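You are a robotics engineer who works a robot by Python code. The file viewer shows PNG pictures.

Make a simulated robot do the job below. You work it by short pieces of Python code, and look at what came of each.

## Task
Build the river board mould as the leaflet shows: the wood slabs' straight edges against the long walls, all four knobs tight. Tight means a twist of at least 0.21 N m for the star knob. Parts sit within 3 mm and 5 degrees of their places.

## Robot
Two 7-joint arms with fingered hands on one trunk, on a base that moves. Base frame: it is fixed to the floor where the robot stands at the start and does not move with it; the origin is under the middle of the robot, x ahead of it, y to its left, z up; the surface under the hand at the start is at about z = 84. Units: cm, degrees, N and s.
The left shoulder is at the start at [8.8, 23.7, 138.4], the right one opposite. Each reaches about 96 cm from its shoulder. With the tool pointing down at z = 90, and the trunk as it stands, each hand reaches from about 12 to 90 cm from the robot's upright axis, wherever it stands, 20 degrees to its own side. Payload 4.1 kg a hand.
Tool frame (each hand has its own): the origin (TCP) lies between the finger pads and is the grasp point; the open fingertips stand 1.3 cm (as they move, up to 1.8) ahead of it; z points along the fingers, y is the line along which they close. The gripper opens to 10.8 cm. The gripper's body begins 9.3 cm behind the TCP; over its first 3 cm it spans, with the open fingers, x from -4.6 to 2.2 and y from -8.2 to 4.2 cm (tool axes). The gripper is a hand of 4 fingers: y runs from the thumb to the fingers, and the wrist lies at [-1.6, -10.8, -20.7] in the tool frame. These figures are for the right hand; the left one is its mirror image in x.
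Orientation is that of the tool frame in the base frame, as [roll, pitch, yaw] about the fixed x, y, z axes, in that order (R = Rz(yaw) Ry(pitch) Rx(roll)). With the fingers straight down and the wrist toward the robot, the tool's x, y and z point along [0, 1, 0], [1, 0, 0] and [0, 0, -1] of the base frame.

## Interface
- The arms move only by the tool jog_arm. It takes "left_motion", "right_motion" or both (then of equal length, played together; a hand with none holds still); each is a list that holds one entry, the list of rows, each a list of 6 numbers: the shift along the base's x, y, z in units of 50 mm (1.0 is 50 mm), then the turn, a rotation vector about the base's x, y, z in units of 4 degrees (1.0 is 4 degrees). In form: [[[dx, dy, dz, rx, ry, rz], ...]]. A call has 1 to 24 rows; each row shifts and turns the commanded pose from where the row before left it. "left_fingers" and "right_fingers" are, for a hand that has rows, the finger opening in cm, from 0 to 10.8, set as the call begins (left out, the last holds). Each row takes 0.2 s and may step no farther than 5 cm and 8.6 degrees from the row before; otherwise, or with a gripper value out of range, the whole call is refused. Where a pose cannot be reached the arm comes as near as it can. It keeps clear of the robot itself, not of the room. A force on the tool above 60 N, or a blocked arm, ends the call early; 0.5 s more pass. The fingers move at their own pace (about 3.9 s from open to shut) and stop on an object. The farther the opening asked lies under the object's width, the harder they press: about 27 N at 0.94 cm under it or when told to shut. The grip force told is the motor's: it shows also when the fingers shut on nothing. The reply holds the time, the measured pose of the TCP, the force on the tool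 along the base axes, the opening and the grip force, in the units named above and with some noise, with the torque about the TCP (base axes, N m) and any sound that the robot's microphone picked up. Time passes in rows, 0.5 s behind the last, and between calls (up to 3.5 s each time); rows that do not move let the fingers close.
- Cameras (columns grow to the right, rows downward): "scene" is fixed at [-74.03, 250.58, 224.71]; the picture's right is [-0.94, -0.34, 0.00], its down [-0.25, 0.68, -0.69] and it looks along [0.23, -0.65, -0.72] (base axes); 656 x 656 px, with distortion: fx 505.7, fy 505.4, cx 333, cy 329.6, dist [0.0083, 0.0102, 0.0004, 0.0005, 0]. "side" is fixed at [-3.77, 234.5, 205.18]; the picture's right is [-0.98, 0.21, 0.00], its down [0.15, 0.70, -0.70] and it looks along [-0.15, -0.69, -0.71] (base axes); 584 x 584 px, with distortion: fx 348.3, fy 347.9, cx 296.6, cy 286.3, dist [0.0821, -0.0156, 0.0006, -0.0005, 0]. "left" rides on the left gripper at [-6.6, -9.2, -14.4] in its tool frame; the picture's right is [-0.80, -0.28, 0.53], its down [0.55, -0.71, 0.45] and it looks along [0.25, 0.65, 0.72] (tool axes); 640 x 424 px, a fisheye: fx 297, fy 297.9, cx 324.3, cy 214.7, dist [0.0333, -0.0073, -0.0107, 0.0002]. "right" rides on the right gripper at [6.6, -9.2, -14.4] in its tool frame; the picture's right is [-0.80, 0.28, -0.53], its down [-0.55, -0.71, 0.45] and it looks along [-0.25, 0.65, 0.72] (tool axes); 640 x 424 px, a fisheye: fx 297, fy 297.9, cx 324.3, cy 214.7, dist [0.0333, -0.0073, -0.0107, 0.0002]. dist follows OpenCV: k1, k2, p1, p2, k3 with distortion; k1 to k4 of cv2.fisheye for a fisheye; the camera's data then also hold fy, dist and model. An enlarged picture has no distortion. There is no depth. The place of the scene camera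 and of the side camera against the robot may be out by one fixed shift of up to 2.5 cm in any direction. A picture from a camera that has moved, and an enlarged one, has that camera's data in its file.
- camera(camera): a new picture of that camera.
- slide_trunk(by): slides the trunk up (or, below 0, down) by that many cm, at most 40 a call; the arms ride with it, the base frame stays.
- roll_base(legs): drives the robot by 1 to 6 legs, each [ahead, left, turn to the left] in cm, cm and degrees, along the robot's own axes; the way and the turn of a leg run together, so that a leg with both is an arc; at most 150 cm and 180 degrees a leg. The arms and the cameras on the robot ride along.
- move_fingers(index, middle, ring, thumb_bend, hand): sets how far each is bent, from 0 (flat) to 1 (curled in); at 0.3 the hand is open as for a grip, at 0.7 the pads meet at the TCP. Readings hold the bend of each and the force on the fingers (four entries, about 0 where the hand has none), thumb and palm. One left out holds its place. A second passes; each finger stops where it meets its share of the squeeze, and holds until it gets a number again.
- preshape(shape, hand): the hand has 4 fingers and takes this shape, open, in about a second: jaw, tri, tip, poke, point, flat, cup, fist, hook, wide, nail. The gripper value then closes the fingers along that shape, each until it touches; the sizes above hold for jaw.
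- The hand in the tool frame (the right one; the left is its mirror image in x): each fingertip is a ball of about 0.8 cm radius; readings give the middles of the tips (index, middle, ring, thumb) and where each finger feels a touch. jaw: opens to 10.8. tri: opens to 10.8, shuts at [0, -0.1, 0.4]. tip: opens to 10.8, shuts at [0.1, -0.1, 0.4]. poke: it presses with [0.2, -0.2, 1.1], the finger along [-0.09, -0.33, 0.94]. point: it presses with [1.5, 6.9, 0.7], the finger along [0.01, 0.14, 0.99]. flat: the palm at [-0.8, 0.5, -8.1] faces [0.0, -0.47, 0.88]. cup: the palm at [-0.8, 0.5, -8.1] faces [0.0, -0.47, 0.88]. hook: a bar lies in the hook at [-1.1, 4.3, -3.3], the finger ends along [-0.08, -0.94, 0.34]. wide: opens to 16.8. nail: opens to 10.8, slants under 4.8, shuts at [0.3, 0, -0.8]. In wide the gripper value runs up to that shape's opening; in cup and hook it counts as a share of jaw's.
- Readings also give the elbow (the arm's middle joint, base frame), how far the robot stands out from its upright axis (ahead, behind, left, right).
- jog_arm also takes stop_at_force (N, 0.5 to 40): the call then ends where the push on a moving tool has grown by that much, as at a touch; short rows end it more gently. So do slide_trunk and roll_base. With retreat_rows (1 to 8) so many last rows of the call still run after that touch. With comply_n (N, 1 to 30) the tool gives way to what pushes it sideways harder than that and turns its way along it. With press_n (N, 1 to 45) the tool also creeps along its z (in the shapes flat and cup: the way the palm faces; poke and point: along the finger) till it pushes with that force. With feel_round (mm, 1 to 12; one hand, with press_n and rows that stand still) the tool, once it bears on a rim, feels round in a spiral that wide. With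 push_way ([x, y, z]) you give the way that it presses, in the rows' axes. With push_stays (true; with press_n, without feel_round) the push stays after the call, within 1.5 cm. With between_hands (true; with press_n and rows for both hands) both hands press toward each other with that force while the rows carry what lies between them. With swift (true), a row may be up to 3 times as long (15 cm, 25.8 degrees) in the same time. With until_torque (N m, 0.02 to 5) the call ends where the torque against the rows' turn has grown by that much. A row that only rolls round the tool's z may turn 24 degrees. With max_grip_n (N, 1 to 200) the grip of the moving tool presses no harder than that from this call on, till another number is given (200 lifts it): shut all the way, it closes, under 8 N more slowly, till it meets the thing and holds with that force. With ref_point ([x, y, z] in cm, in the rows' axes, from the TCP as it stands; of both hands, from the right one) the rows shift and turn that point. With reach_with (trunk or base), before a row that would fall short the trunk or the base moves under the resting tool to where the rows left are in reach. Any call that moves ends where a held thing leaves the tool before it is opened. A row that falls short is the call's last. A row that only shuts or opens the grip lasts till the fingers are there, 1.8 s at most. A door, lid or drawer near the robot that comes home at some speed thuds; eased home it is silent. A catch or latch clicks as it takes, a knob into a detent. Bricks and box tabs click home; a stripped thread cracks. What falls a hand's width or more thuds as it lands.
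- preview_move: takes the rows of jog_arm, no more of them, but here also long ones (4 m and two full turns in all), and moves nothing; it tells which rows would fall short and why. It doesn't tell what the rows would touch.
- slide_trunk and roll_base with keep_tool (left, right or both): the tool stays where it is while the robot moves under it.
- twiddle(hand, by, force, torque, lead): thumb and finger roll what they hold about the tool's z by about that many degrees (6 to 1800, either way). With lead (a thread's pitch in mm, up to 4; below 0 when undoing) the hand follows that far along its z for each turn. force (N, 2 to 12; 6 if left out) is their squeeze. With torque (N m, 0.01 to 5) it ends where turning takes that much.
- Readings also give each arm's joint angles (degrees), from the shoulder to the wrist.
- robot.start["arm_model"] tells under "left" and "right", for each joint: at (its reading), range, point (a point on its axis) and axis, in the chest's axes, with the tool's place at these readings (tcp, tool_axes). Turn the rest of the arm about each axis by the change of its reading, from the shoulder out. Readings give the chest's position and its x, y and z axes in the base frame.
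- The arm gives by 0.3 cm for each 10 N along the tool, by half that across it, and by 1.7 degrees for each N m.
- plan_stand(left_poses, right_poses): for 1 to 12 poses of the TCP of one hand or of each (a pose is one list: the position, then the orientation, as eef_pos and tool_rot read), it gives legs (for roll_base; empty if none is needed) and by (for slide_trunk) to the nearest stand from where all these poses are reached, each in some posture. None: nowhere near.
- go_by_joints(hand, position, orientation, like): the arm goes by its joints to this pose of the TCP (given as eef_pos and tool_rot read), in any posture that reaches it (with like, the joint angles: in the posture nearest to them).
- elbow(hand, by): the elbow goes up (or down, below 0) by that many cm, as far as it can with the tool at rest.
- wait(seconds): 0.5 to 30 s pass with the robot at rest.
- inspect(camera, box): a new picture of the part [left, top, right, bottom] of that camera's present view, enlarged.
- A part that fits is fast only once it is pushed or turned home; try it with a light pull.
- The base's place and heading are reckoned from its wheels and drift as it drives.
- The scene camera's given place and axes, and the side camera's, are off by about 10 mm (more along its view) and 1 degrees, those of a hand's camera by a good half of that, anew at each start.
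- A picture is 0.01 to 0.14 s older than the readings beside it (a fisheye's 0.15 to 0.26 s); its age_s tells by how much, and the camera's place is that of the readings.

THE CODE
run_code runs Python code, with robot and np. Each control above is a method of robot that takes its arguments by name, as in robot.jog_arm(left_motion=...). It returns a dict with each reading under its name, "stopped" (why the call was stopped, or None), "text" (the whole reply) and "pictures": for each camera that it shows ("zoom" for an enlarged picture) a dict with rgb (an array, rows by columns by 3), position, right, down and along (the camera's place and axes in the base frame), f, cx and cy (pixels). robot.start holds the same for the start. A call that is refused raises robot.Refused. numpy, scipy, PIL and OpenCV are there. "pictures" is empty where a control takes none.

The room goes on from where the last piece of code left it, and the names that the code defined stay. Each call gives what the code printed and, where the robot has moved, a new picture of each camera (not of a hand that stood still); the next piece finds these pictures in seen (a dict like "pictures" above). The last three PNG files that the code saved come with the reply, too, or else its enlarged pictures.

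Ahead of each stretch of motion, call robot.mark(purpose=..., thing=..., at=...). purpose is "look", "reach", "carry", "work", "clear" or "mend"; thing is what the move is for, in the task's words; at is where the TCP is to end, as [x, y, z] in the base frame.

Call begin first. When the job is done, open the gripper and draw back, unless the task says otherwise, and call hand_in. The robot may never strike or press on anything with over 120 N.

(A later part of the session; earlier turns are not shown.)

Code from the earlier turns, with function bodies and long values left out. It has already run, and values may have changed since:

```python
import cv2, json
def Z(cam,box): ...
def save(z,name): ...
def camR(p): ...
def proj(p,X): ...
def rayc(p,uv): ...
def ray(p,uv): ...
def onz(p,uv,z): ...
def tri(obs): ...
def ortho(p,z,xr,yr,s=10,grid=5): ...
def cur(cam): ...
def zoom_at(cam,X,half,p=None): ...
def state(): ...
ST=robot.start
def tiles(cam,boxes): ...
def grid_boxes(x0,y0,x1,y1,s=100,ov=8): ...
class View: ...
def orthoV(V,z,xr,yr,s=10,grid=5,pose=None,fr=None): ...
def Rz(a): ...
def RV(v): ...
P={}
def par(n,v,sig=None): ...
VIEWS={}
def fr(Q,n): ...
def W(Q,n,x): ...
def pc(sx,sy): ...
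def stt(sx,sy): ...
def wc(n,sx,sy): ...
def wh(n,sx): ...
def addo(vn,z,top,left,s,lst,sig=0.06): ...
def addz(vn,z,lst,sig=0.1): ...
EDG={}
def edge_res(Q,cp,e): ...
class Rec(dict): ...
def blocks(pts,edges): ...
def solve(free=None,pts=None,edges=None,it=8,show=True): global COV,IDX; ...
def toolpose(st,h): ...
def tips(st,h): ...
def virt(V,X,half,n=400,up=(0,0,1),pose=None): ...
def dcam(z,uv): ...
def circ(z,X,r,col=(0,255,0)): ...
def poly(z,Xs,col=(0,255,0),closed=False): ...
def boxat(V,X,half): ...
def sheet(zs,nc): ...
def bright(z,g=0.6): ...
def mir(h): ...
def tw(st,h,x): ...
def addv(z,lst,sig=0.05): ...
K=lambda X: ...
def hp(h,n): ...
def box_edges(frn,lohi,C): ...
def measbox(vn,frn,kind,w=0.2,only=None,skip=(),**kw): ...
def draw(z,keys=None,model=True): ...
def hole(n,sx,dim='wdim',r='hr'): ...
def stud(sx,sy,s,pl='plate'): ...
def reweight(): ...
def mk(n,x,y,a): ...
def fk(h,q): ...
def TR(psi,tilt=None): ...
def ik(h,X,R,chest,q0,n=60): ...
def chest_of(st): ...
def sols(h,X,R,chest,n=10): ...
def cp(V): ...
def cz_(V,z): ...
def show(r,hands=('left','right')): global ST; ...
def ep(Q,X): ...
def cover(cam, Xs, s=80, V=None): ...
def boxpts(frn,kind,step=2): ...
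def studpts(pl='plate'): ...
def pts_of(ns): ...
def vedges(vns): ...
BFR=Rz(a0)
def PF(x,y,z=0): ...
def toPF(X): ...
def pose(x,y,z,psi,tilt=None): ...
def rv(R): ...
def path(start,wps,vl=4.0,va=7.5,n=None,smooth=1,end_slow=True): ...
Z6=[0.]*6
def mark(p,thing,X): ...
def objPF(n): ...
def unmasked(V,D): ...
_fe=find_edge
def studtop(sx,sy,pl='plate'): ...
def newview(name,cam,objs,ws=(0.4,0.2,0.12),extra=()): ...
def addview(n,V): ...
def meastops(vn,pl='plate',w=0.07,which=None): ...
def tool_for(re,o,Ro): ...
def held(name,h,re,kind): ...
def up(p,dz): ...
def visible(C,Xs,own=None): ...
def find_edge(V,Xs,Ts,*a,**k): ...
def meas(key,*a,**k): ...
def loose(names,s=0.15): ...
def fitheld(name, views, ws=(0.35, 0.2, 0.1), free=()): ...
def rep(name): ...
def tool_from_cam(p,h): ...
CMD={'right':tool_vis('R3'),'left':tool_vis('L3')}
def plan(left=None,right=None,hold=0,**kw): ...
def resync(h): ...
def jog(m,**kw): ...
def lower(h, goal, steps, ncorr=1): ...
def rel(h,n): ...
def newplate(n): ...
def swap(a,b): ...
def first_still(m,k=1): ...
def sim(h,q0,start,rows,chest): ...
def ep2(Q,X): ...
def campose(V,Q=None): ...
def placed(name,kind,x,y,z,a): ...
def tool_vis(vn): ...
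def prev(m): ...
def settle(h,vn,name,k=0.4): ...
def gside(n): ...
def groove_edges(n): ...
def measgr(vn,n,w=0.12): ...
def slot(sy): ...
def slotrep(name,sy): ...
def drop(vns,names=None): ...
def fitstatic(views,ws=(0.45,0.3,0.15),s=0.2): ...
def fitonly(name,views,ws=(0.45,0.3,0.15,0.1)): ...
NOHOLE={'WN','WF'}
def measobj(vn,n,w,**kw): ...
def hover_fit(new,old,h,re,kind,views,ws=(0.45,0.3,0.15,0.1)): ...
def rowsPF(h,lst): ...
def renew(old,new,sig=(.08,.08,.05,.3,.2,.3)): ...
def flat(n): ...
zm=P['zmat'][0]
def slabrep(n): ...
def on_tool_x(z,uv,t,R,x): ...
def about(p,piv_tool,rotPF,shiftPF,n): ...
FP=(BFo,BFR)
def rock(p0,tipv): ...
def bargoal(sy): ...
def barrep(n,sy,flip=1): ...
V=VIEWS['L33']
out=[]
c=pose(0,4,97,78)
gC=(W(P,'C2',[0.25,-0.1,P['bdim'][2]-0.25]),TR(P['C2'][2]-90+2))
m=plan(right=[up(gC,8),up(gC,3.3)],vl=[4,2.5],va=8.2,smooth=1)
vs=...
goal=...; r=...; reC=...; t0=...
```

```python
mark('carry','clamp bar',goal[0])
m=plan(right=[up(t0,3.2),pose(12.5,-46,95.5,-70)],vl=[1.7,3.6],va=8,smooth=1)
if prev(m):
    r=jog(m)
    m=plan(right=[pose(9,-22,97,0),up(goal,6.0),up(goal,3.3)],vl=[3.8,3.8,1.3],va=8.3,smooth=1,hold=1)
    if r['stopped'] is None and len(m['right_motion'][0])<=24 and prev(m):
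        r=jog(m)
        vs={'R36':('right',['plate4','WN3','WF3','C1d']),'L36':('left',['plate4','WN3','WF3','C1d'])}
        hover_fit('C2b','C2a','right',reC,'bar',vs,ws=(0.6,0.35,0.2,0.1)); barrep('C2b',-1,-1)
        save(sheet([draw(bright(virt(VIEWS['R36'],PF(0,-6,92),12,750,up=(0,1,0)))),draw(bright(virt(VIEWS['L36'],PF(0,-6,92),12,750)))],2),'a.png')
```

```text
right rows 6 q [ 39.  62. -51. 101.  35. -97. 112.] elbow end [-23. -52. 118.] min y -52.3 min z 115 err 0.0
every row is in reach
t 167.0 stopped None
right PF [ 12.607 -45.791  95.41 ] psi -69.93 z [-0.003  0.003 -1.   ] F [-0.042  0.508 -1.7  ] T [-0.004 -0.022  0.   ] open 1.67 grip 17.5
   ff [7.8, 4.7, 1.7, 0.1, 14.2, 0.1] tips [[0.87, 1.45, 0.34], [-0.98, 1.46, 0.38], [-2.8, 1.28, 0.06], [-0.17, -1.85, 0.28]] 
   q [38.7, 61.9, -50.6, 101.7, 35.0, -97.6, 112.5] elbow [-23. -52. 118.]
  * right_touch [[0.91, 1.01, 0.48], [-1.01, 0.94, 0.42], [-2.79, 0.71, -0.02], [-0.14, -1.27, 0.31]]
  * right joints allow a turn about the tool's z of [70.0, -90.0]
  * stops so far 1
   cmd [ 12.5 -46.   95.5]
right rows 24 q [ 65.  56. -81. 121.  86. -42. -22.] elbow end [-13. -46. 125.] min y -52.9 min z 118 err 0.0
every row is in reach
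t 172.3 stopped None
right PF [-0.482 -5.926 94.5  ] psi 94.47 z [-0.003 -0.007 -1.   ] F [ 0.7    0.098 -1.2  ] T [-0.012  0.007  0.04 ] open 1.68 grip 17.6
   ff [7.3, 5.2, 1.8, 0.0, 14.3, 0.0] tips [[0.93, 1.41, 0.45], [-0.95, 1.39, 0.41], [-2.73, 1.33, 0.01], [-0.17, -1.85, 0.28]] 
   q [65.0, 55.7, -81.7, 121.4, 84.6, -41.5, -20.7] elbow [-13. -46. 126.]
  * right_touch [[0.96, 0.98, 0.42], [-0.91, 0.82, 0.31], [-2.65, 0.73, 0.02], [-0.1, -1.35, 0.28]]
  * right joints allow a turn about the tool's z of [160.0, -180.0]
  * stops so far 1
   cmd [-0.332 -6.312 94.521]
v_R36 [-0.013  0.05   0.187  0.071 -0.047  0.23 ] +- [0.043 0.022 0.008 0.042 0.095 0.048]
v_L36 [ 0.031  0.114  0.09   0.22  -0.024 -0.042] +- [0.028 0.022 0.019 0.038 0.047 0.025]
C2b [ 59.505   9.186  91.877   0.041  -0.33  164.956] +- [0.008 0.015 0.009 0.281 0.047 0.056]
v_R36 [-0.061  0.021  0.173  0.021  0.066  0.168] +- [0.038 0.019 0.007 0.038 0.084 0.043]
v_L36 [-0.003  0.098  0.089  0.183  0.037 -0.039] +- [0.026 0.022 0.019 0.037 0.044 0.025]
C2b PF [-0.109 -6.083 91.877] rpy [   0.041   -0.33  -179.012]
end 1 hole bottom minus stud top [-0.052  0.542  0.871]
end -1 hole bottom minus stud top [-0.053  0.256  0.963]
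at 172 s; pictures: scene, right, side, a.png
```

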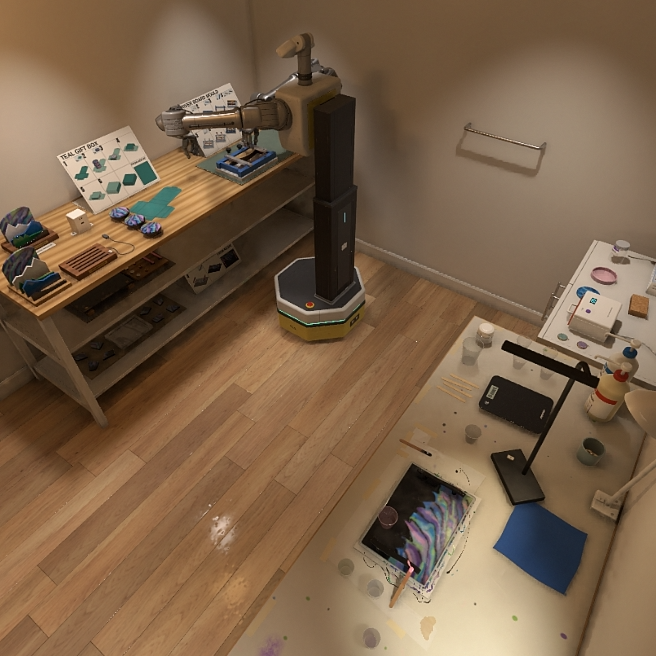

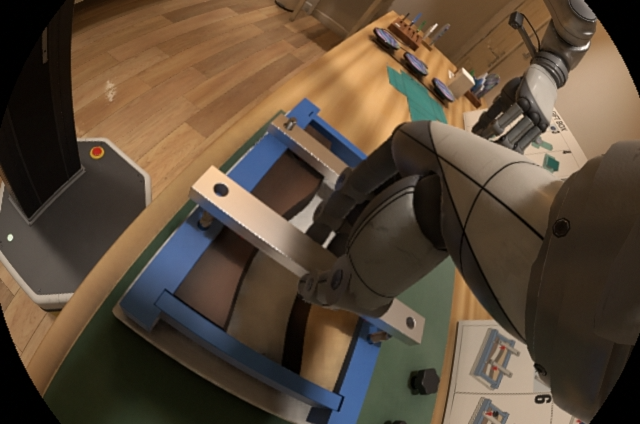

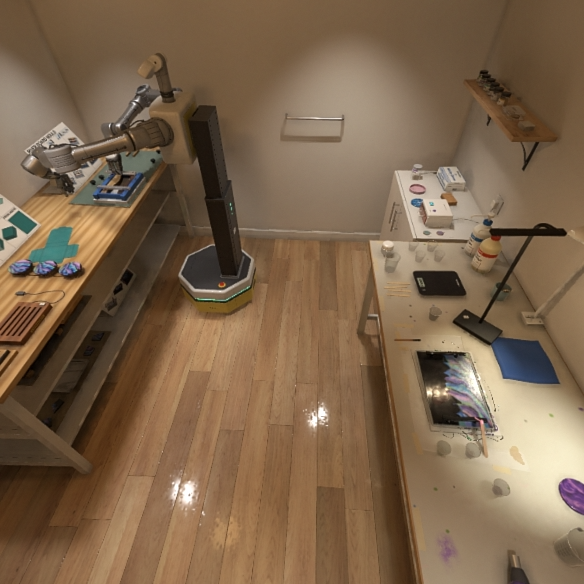

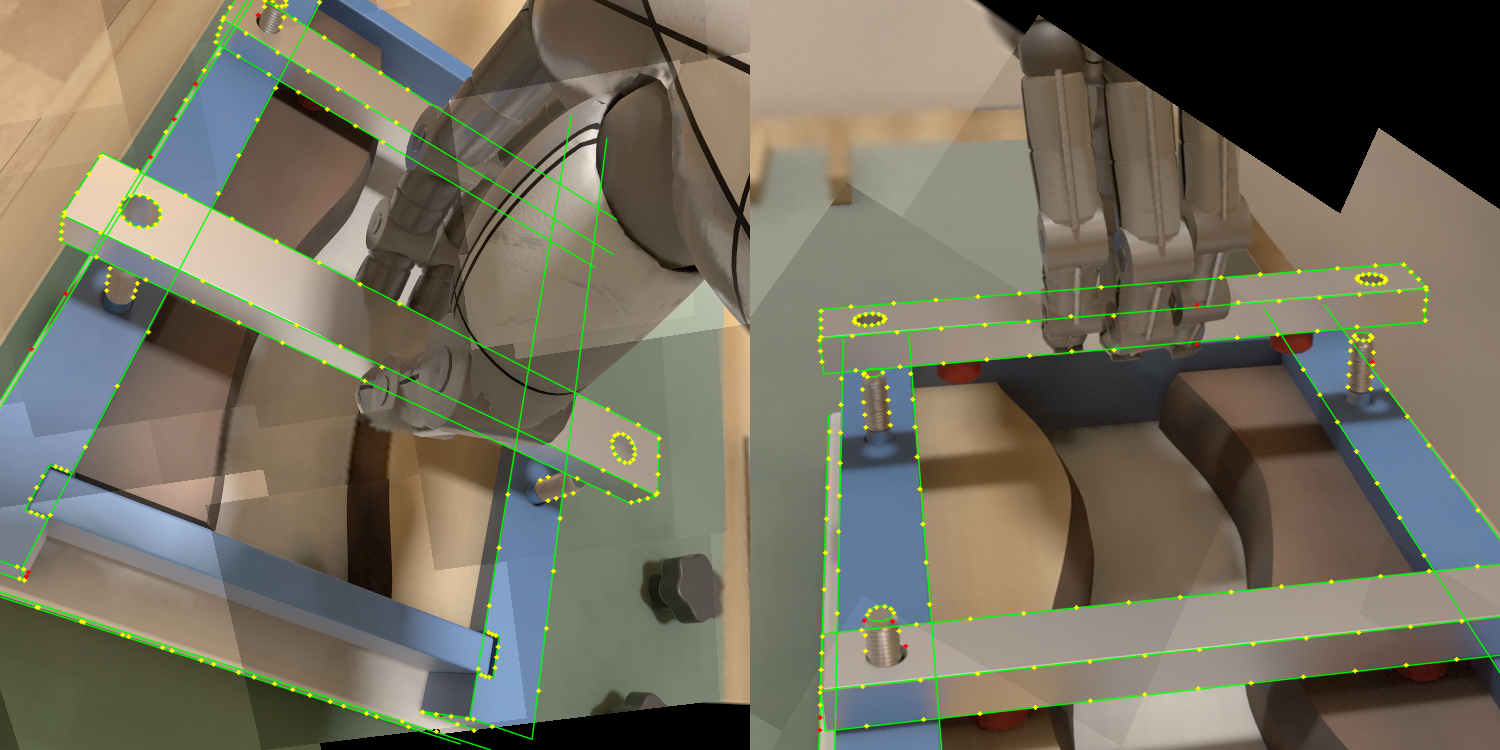

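```python
reC=settle('right','R36','C2b',0.2)
o,Ro=bargoal(-1); goal=tool_for(reC,o,Ro@Rz(180))
r=jog(lower('right',(goal[0]+BFR@[0,0.05,0],goal[1]),[0.15,0.2,0.2],2))
vs={'R37':('right',['WN3','WF3','C1d']),'L37':('left',['WN3','WF3','C1d'])}
hover_fit('C2c','C2b','right',reC,'bar',vs,ws=(0.3,0.2,0.1)); barrep('C2c',-1,-1)
save(draw(bright(virt(VIEWS['R37'],PF(0,-6,92),12,400,up=(0,1,0)))),'a.png')
reC=settle('right','R37','C2c',0.0); goal=tool_for(reC,o,Ro@Rz(180))
d=(goal[0]-CMD['right'][0])@BFR
if np.hypot(d[0],d[1])<0.2:
    steps=[0.1,0.15,0.15,0.2,0.3,0.45,0.45,0.35,0.25,0.2,0.15]; steps.append(float(-d[2]+0.1-sum(steps)))
    r=jog(lower('right',goal,steps,1),stop_at_force=5)
```

```text
vis-cmd [-0.049  0.476 -0.014] [0.056 0.093 0.054]
corr [ 0.051 -0.345 -3.262] [ 0.055 -0.311 -1.013] sum steps 0.55
t 173.6 stopped None
right PF [-0.448 -6.405 93.97 ] psi 93.57 z [ 0.002 -0.003 -1.   ] F [-0.218 -0.687 -0.9  ] T [ 0.    0.   -0.01] open 1.68 grip 17.1
   ff [7.3, 5.2, 1.7, 0.1, 14.1, 0.0] tips [[0.93, 1.41, 0.45], [-0.95, 1.39, 0.41], [-2.73, 1.33, 0.01], [-0.17, -1.85, 0.28]] 
   q [64.1, 56.1, -81.8, 121.5, 83.4, -40.7, -20.2] elbow [-13. -47. 125.]
  * right_touch [[0.84, 0.9, 0.36], [-0.92, 0.83, 0.39], [-2.67, 0.7, -0.01], [-0.07, -1.3, 0.33]]
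  * right joints allow a turn about the tool's z of [110.0, -190.0]
  * stops so far 1
   cmd [-0.33  -6.181 93.957]
v_R37 [ 0.025 -0.044  0.096  0.078 -0.003  0.132] +- [0.047 0.022 0.009 0.042 0.104 0.051]
v_L37 [-0.051  0.076  0.116  0.169  0.108  0.028] +- [0.037 0.029 0.022 0.05  0.062 0.032]
C2c [ 59.298   8.848  91.351  -0.244  -0.214 164.067] +- [0.009 0.016 0.01  0.284 0.048 0.057]
v_R37 [-0.035 -0.072  0.086  0.034  0.124  0.075] +- [0.041 0.02  0.008 0.038 0.092 0.045]
v_L37 [-0.047  0.074  0.099  0.151  0.098  0.015] +- [0.03  0.026 0.021 0.046 0.05  0.03 ]
C2c PF [-0.214 -6.465 91.351] rpy [  -0.244   -0.214 -179.902]
end 1 hole bottom minus stud top [-0.159  0.028  0.361]
end -1 hole bottom minus stud top [-0.163 -0.01   0.421]
vis-cmd [-0.156 -0.05   0.031] [0.151 0.223 0.151]
corr [ 0.158 -0.004 -2.737] [-0.244 -0.214 -0.134] sum steps 2.836800391196127
t 176.4 stopped stopped in row 12 (right hand): the force on the tool changed by as much as was asked; the commanded pose now lies on the row's line, as far along as the tool got
right PF [-0.26  -6.299 91.65 ] psi 93.17 z [ 0.013 -0.006 -1.   ] F [ 0.029 -0.824 -0.1  ] T [0.001 0.032 0.01 ] open 1.68 grip 17.1
   ff [7.7, 5.3, 1.8, 0.1, 15.3, 0.0] tips [[0.93, 1.41, 0.45], [-0.95, 1.39, 0.41], [-2.74, 1.38, 0.08], [-0.17, -1.85, 0.28]] 
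   q [61.9, 54.7, -82.8, 119.8, 79.7, -39.5, -19.7] elbow [-14. -46. 124.]
  * right_touch [[1.03, 0.86, 0.36], [-0.87, 0.83, 0.4], [-2.77, 0.74, 0.11], [-0.09, -1.34, 0.36]]
  * right joints allow a turn about the tool's z of [120.0, -190.0]
  * stops so far 1
  * stopped in row 12 (right hand) the force on the tool changed by as much as was asked; the commanded pose now lies on the row's line, as far along as the tool got
   cmd [-0.328 -6.235 91.151]
   resync [-0.271 -6.337 91.735]
at 176 s; pictures: scene, right, side, a.png
```

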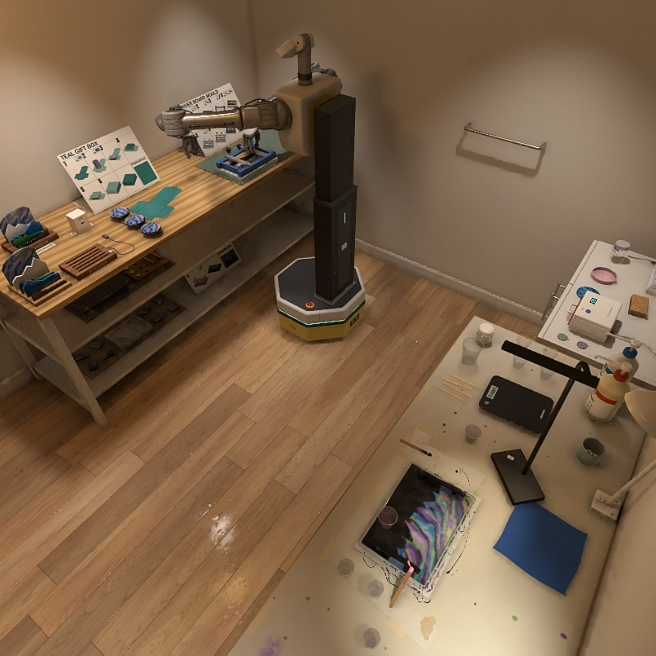

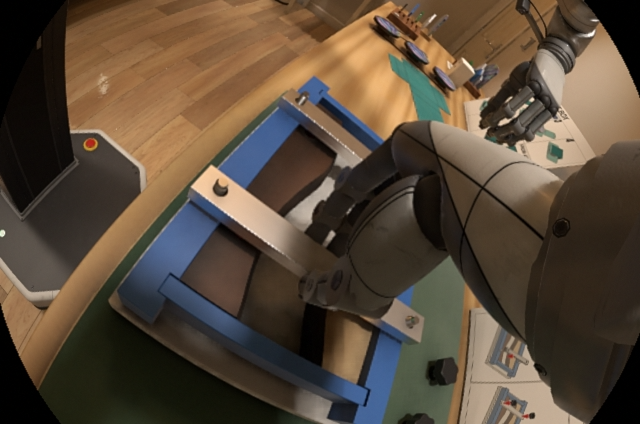

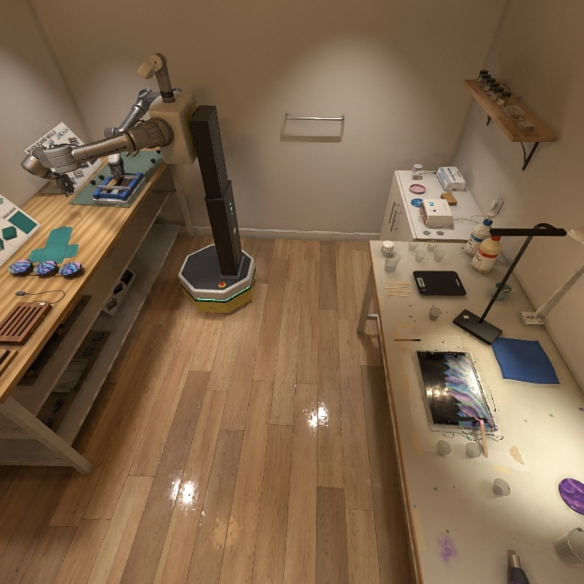

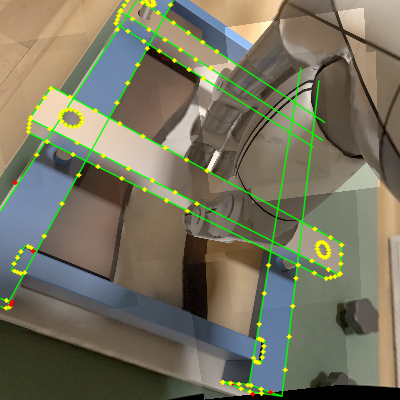

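```python
NOHOLE|={'C2d','C2e'}
vs={'R38':('right',['plate4','WN3','WF3','C1d']),'L38':('left',['WN3','WF3','C1d'])}
hover_fit('C2d','C2c','right',reC,'bar',vs,ws=(0.3,0.2,0.1)); barrep('C2d',-1,-1)
out=[bright(virt(VIEWS[v],PF(x,-6.5,91.8),1.6,400)) for v in ('R38','L38') for x in (8,-8)]
save(sheet(out,4),'a.png')
reC=settle('right','R38','C2d',0.0); goal=tool_for(reC,o,Ro@Rz(180))
m=lower('right',goal,[-0.02,0.1,0.13,0.13,0.12,0.1],1)
```

```text
v_R38 [-0.041  0.052  0.277 -0.004  0.077  0.12 ] +- [0.031 0.016 0.008 0.033 0.077 0.037]
v_L38 [ 0.01   0.174  0.146  0.301  0.017 -0.056] +- [0.02  0.015 0.019 0.025 0.032 0.021]
C2d [ 59.504   8.708  89.063   0.722  -0.036 164.073] +- [0.009 0.015 0.007 0.308 0.055 0.06 ]
v_R38 [-0.056  0.037  0.269 -0.033  0.11   0.105] +- [0.031 0.015 0.007 0.032 0.074 0.035]
v_L38 [ 0.011  0.17   0.129  0.281  0.01  -0.06 ] +- [0.02  0.015 0.018 0.025 0.031 0.021]
C2d PF [ 0.022 -6.542 89.063] rpy [   0.722   -0.036 -179.895]
end 1 hole bottom minus stud top [ 0.072 -0.022 -1.902]
end -1 hole bottom minus stud top [ 0.069 -0.061 -1.892]
vis-cmd [ 0.04   0.106 -0.097] [ 0.137 -0.04  -0.169]
corr [-0.071  0.03  -0.443] [ 0.722 -0.035 -0.141] sum steps 0.56
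at 176 s; pictures: a.png
```

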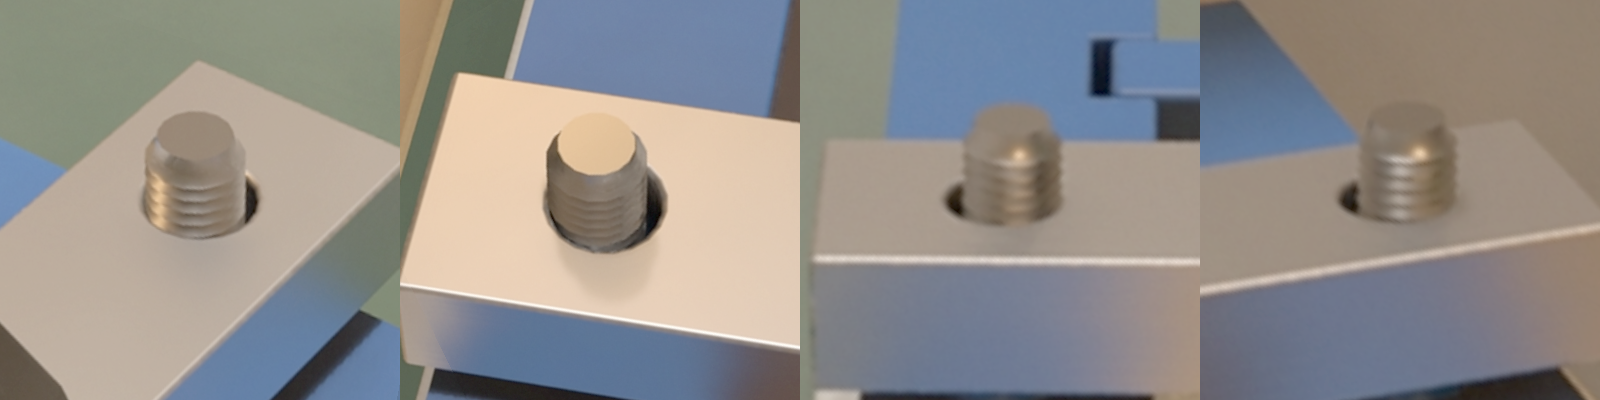

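```python
m=rowsPF('right',[(-0.08,0.035,0.02,0,0,-0.1),(0,0,-0.1),(0,0,-0.13),(0,0,-0.13),(0,0,-0.12),(0,0,-0.1)])
r=jog(m,stop_at_force=8)
vs={'R39':('right',['plate4','WN3','WF3','C1d']),'L39':('left',['WN3','WF3','C1d'])}
hover_fit('C2e','C2d','right',reC,'bar',vs,ws=(0.3,0.2,0.1)); barrep('C2e',-1,-1)
out=[bright(virt(VIEWS[v],PF(x,-6.5,91.3),2.2,400)) for v in ('R39','L39') for x in (8,-8)]
save(sheet(out,4),'a.png')
KP={'K1':(19,-5.6),'K2':(17,-12.3),'K3':(-6.4,-39),'K4':(-5.4,-53.3)}
out=[]
for k,vn in (('K1','L10'),('K2','L10'),('K3','R6'),('K4','R24')):
    x,y=KP[k]; out.append(255*(orthoV(VIEWS[vn],87.55,(x-2.5,x+2.5),(y-2.5,y+2.5),90,grid=1,pose=campose(VIEWS[vn]),fr=FP)[:450,:450]/255)**0.55)
for k,vn in (('K2','L19'),('K4','L25'),('K3','R24'),('K1','R0')):
    x,y=KP[k]; z=bright(virt(VIEWS[vn],PF(x,y,86.3),2.5,450),0.5)
    for h in np.arange(0,3.1,0.5): circ(z,PF(x,y,zm+h),0.02)
    out.append(z['rgb'])
save(sheet(out,4),'b.png')
```

```text
t 178.1 stopped None
right PF [-0.532 -6.294 91.16 ] psi 93.17 z [ 0.013 -0.006 -1.   ] F [-0.272 -1.223  2.5  ] T [-0.064 -0.029  0.01 ] open 1.73 grip 16.3
   ff [7.9, 5.5, 2.1, 0.0, 16.6, 0.1] tips [[0.93, 1.41, 0.45], [-0.95, 1.48, 0.38], [-2.74, 1.38, 0.08], [-0.17, -1.85, 0.28]] 
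   q [61.5, 54.4, -83.0, 119.6, 79.0, -39.3, -19.6] elbow [-14. -46. 123.]
  * right_touch [[1.02, 0.86, 0.37], [-0.93, 0.78, 0.41], [-2.78, 0.67, 0.0], [-0.06, -1.39, 0.37]]
  * right joints allow a turn about the tool's z of [120.0, -190.0]
  * stops so far 1
   cmd [-0.311 -6.196 91.078]
v_R39 [-0.036  0.007  0.127 -0.072  0.111  0.082] +- [0.03  0.016 0.008 0.033 0.076 0.036]
v_L39 [ 0.014  0.138  0.13   0.291  0.011 -0.031] +- [0.02  0.015 0.018 0.024 0.031 0.021]
C2e [ 59.408   8.771  88.636   0.892  -0.046 164.194] +- [0.009 0.015 0.007 0.304 0.055 0.059]
v_R39 [-0.048 -0.009  0.118 -0.104  0.137  0.069] +- [0.029 0.015 0.007 0.032 0.073 0.034]
v_L39 [ 0.01   0.135  0.115  0.275  0.012 -0.033] +- [0.019 0.015 0.018 0.024 0.031 0.021]
C2e PF [-0.088 -6.508 88.636] rpy [   0.892   -0.046 -179.774]
end 1 hole bottom minus stud top [-0.038  0.034 -2.331]
end -1 hole bottom minus stud top [-0.041 -0.039 -2.318]
at 178 s; pictures: scene, right, side, a.png, b.png
```

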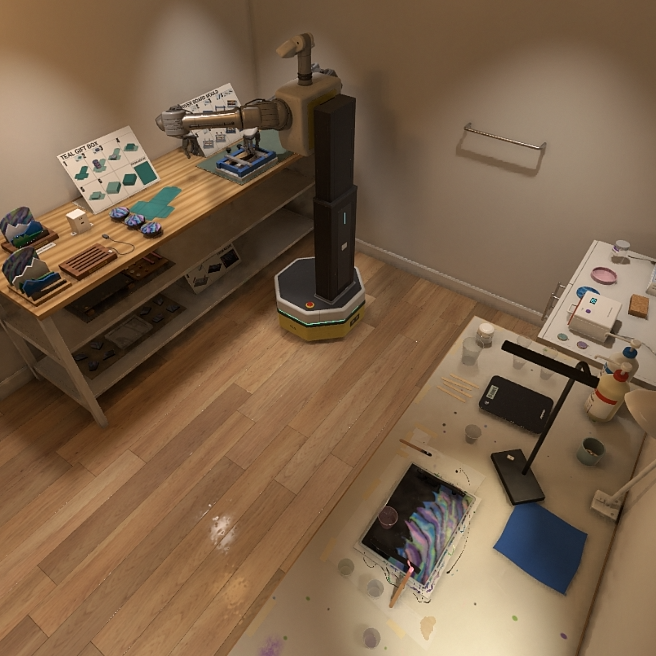

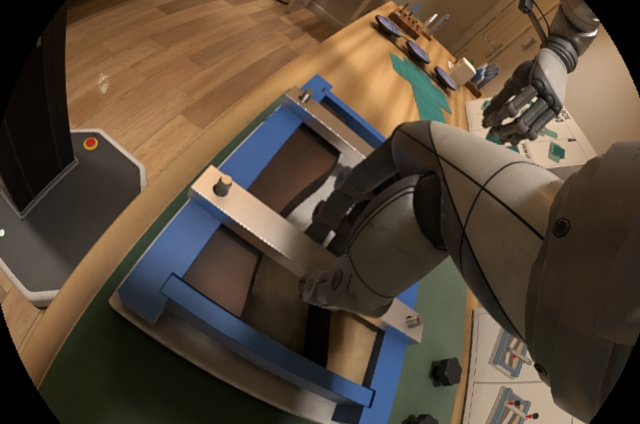

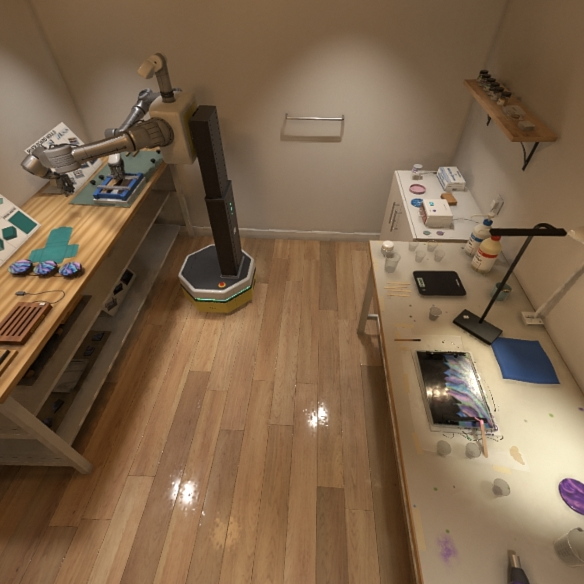

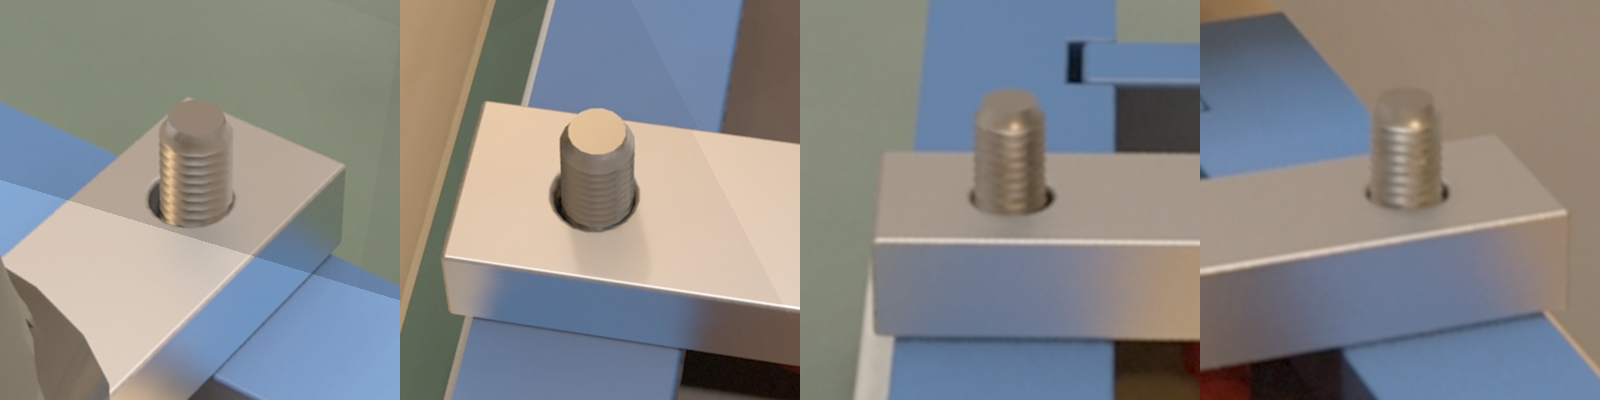

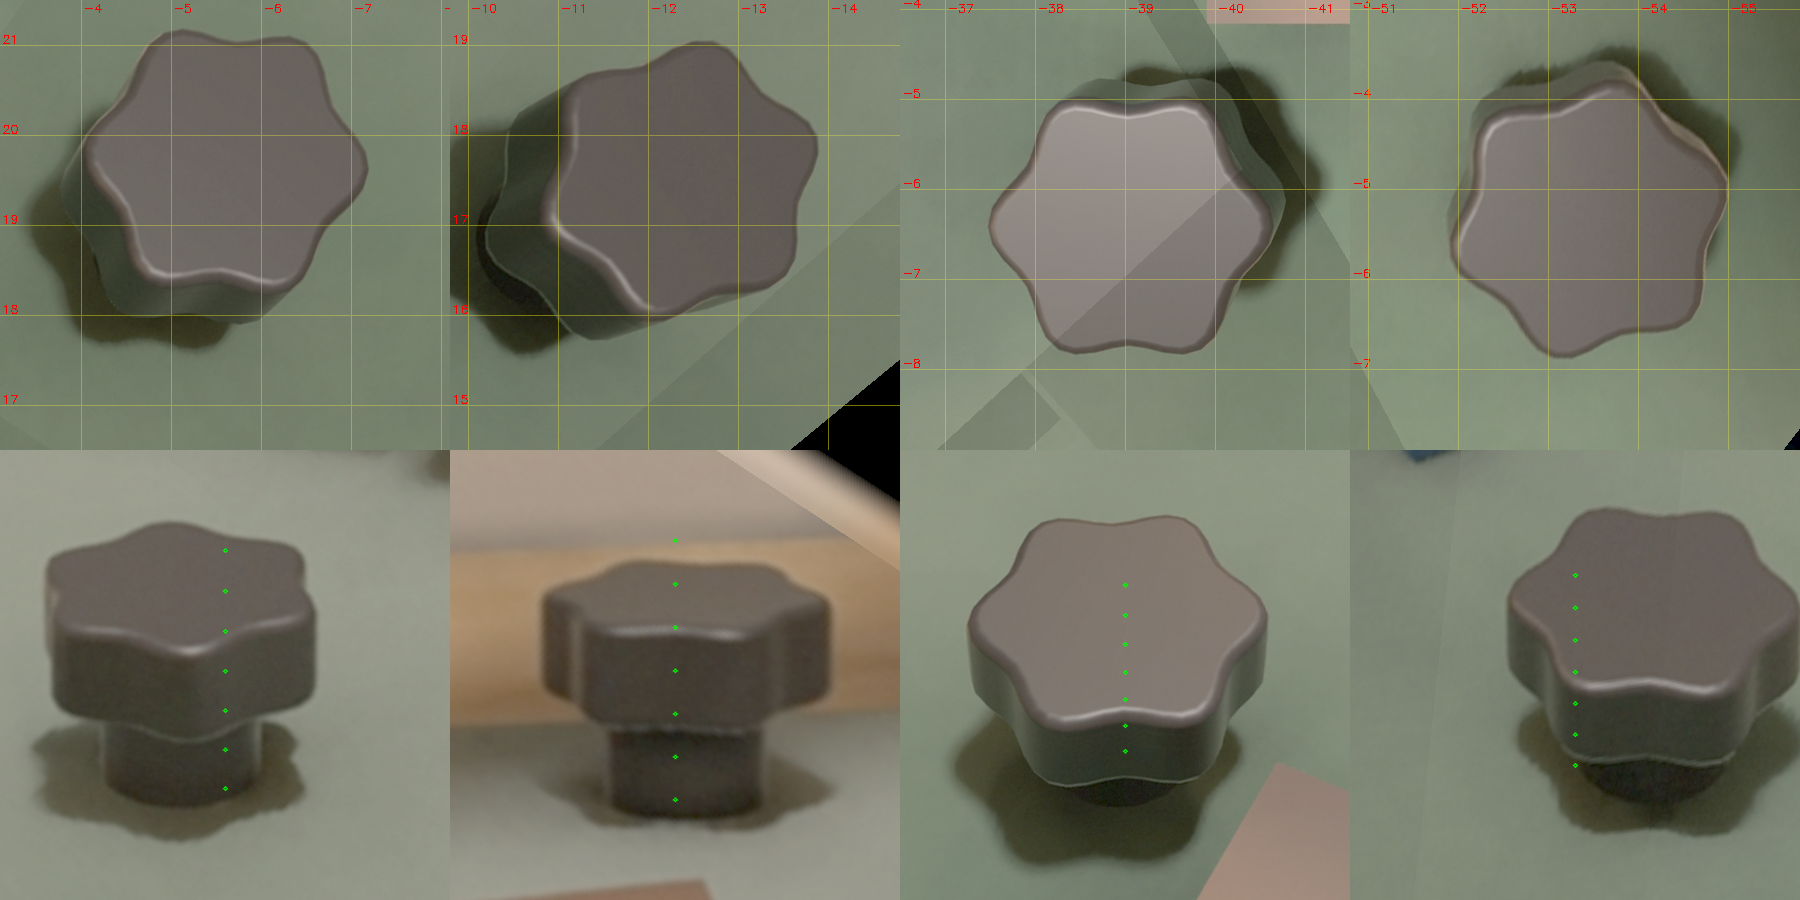

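```python
par('kdim',[1.45,0.135,0.02,2.33,1.22,0.87],[.1,.05,.03,.15,.1,.1])
def kpoint(kd,typ,u):
    # typ 0 top outline, 1 lower outline, 2 hub foot, 3 star side (u=(angle,frac)), 4 hub side
    th,fz=u[:,0],u[:,1]; star=(typ!=2)&(typ!=4)
    r=np.where(star,kd[0]+kd[1]*np.cos(6*th)+kd[2]*np.cos(12*th),kd[5]); dr=np.where(star,-6*kd[1]*np.sin(6*th)-12*kd[2]*np.sin(12*th),0)
    z=np.select([typ==0,typ==1,typ==2,typ==3,typ==4],[kd[3]+0*th,kd[4]+0*th,0*th+0.02,kd[4]+fz*(kd[3]-kd[4]),fz*kd[4]])
    X=np.stack([r*np.cos(th),r*np.sin(th),z],1); T=np.stack([dr*np.cos(th)-r*np.sin(th),dr*np.sin(th)+r*np.cos(th),0*th],1); T[typ>=3]=[0,0,1]
    return X,T/np.linalg.norm(T,axis=1)[:,None]
def ksil(n,C):
    o,R=fr(P,n); kd=P['kdim']; c=(C-o)@R; a=np.array([0,0,1.2])-c; d=np.linalg.norm(a); a/=d; e1=np.cross(a,[0.01,0,1]); e1/=np.linalg.norm(e1); e2=np.cross(a,e1)
    pj=lambda X:np.stack([(X-c)@e1,(X-c)@e2],-1)/((X-c)@a)[...,None]*d*100+250
    N=144; th=np.linspace(0,2*np.pi,N,endpoint=False); im=np.zeros((500,500),np.uint8); U=lambda f:np.stack([th,0*th+f],1)
    for t in (3,4):
        A=pj(kpoint(kd,np.full(N,t),U(0))[0]); B=pj(kpoint(kd,np.full(N,t),U(1))[0])
        for Q_ in (A,B): cv2.fillPoly(im,[(Q_*16).astype(np.int32)],255,8,4)
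        for i in range(N): cv2.fillConvexPoly(im,(np.array([A[i],A[i-1],B[i-1],B[i]])*16).astype(np.int32),255,8,4)
    dt=cv2.distanceTransform(im,cv2.DIST_L2,3); typ=[]; u=[]
    for t in (0,1,2): st=3 if t<2 else 4; typ+=[t]*len(th[::st]); u+=list(U(0)[::st])
    for t in (3,4):
        X,T=kpoint(kd,np.full(N,1 if t==3 else 2),U(0)); s=np.cross(T,X-c)[:,2]
        for i in np.where(s*np.roll(s,1)<0)[0]:
            for f in np.linspace(0.15,0.85,6): typ.append(t); u.append([th[i]-np.pi/N,f])
    typ=np.array(typ); u=np.array(u); uv=np.round(pj(kpoint(kd,typ,u)[0])).astype(int); k=dt[uv[:,1],uv[:,0]]<=1.6
    return typ[k],u[k]
_er=edge_res
def edge_res(Q,cp,e):
    if e[3]!='pts': return _er(Q,cp,e)
    C,R=cp[e[0]]; X,T=e[2](Q); n=np.cross(e[1]@R.T,T); n/=np.linalg.norm(n,axis=1)[:,None]; return (n*(C-X)).sum(1)
CAPS=[]
def capfree(C,Xs,behind=True):
    ok=np.ones(len(Xs),bool); D=Xs-C; L=np.linalg.norm(D,axis=1); D=D/L[:,None]
    for a,b,r in CAPS:
        for s in np.linspace(0,1,6):
            p=a+s*(b-a)-C; t=D@p; hit=np.linalg.norm(p-t[:,None]*D,axis=1)<r
            ok&=~(hit&((t<L+0.3)|behind))
    return ok
def measknob(vn,n,w,thr=4,behind=False):
    V=VIEWS[vn]; C,_=campose(V); typ,u=ksil(n,C); o,R=fr(P,n); X,T=kpoint(P['kdim'],typ,u); X=X@R.T+o; T=T@R.T
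    ok=capfree(C,X,behind); D=[]; keep=[]
    for i in np.where(ok)[0]:
        d=_fe(V,X[i:i+1],T[i:i+1],w,0.08,thr,0.018)
        if len(d): D.append(d[0]); keep.append(i)
    def f(Q,typ=typ[keep],u=u[keep]):
        o,R=fr(Q,n); X,T=kpoint(Q['kdim'],typ,u); return X@R.T+o,T@R.T
    if len(keep)>2: EDG[(vn,n,'sil_')]=(vn,np.array(D),f,'pts',0.05 if V.cam in('scene','side') else 0.02)
def drawk(z,n):
    typ,u=ksil(n,z['position']); o,R=fr(P,n); X,T=kpoint(P['kdim'],typ,u)
    for x,t in zip(X@R.T+o,T@R.T): poly(z,[x-0.05*t,x+0.05*t])
    return draw(z,keys=[n],model=False)
mk('K1',19.87,-5.68,26); mk('K2',17.62,-12.57,-11); mk('K3',-6.5,-39.02,30); mk('K4',-5.43,-53.5,-13)
KV={'K1':['L10','L0','R0'],'K2':['L10','L19','L0','R0'],'K3':['R6','R24','R0'],'K4':['R24','L25','R0']}
for w in (0.25,0.15,0.08,0.06):
    for k,vs_ in KV.items():
        for vn in vs_: measknob(vn,k,w)
    solve(list(KV)+(['kdim'] if w<0.2 else []),[],[e for kk,e in EDG.items() if kk[2]=='sil_'],show=w<0.07)
for k in KV: rep(k)
save(sheet([drawk(bright(virt(VIEWS[vn],W(P,k,[0,0,1.3]),2.3,400),0.5),k) for k in KV for vn in KV[k][:2]],4),'a.png')
```

```text
K1 [78.823  3.965  9.962] +- [0.003 0.002 0.213]
K2 [ 74.734  -2.037 -28.886] +- [0.002 0.002 0.175]
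K3 [ 44.247 -20.634  13.421] +- [0.002 0.003 0.212]
K4 [ 41.259 -34.92  -30.508] +- [0.003 0.003 0.244]
kdim [1.504 0.124 0.001 2.287 1.278 0.91 ] +- [0.001 0.001 0.001 0.003 0.005 0.004]
K1 PF [19.899 -5.766 84.854] rpy [ 0.     0.    25.993]
K2 PF [ 17.627 -12.664  84.854] rpy [  0.      0.    -12.854]
K3 PF [ -6.538 -38.956  84.854] rpy [ 0.     0.    29.453]
K4 PF [ -5.464 -53.512  84.854] rpy [  0.      0.    -14.476]
at 178 s; pictures: a.png
```

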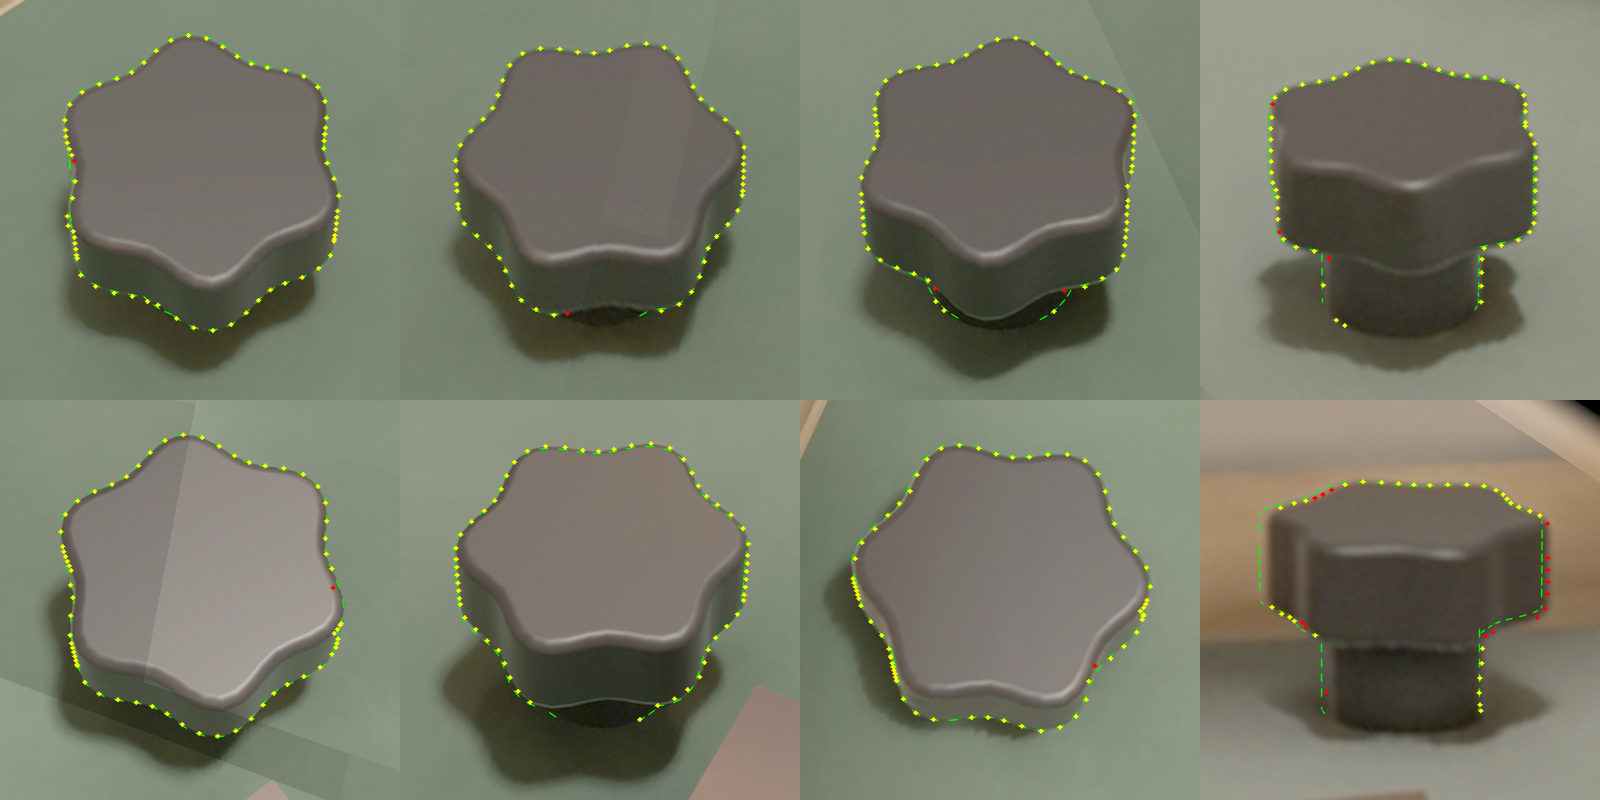

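```python
CMD['right']=tool_vis('R39'); t0=CMD['right']
c=pose(2,-7,97,82)
mark('clear','clamp bar',c[0])
r=jog(first_still(plan(right=[up(t0,3),c],vl=[1.8,3],smooth=0)),right_fingers=3.3)
x,y,a=objPF('K2'); gK=pose(x,y,zm+2.2,a+30)
mark('reach','star knob',gK[0])
r=show(robot.preshape(shape='tip',hand='right'),['right'])
m=plan(right=[up(gK,7.5),up(gK,3)],vl=[3,1.5],va=7,smooth=1)
if r['stopped'] is None and prev(m):
    r=jog(m,right_fingers=4.2)
    vs={'R40':('right',['plate4','WF3','C2e']),'L40':('left',['plate4','WN3','WF3','C1d','C2e'])}
    kp=lambda n:[W(P,n,[a,b,z]) for a in(-2,2) for b in(-2,2) for z in(-0.3,2.8)]
    for vn,(cam,objs) in vs.items(): addview(vn,cover(cam,pts_of(objs)+kp('K2')+kp('K1')+list(tips(r,'right')),s=100))
    fitstatic(vs); print(toPF(tool_vis('R40')[0]),toPF(gK[0]))
    out=[drawk(bright(virt(VIEWS[v],gK[0]+[0,0,2],7,600)),'K2') for v in vs]
    save(sheet(out,2),'a.png')
```

```text
t 181.5 stopped None
right PF [ 2.078 -7.229 96.81 ] psi 82.28 z [-0.006 -0.006 -1.   ] F [ 0.057 -0.92  -0.4  ] T [ 0.008 -0.029  0.   ] open 3.44 grip 0.1
   ff [0.0, 0.0, 0.0, 0.0, 0.1, 0.0] tips [[0.84, 2.38, 0.39], [-0.9, 2.39, 0.41], [-2.75, 2.49, 0.14], [-0.17, -2.5, 0.36]] 
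   q [64.1, 58.4, -79.0, 122.5, 77.2, -41.5, -5.8] elbow [-14. -48. 126.]
  * right joints allow a turn about the tool's z of [150.0, -190.0]
  * stops so far 1
   cmd [ 2. -7. 97.]
t 182.4 stopped None
right PF [ 2.075 -7.22  96.82 ] psi 82.28 z [-0.006 -0.006 -1.   ] F [-0.647  0.438 -0.4  ] T [-0.012  0.007  0.02 ] open 10.29 grip 0.1
   ff [0.0, 0.0, 0.0, 0.0, 0.0, 0.1] tips [[0.22, 5.85, 0.35], [-1.0, -0.49, -4.77], [-2.71, -0.76, -5.78], [-0.64, -5.99, 0.22]] 
   q [64.1, 58.4, -79.0, 122.5, 77.2, -41.5, -5.8] elbow [-14. -48. 126.]
  * stops so far 1
right rows 14 q [ 50.  45. -69.  99.  32. -56.  58.] elbow end [-15. -43. 115.] min y -47.6 min z 115 err 0.0
every row is in reach
t 185.6 stopped None
right PF [ 17.49  -12.997  89.88 ] psi 17.57 z [-0.01  -0.003 -1.   ] F [ 0.288  0.083 -0.2  ] T [-0.012  0.007  0.01 ] open 4.1 grip 0.1
   ff [0.0, 0.0, 0.0, 0.0, 0.0, 0.1] tips [[0.01, 2.81, 0.47], [-0.88, -0.35, -5.18], [-2.73, -0.68, -5.99], [-0.21, -2.92, 0.32]] 
   q [49.4, 45.3, -68.7, 100.1, 32.1, -56.5, 57.6] elbow [-15. -43. 115.]
  * right joints allow a turn about the tool's z of [140.0, -130.0]
  * stops so far 1
   cmd [ 17.627 -12.664  90.054]
v_R40 [ 0.024 -0.069 -0.302 -0.174 -0.174  0.183] +- [0.023 0.025 0.029 0.097 0.118 0.043]
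v_L40 [ 0.04   0.15   0.116  0.253 -0.032 -0.061] +- [0.018 0.014 0.017 0.023 0.028 0.019]
[ 17.508 -12.919  90.061] [ 17.627 -12.664  87.054]
at 186 s; pictures: scene, right, side, a.png
```

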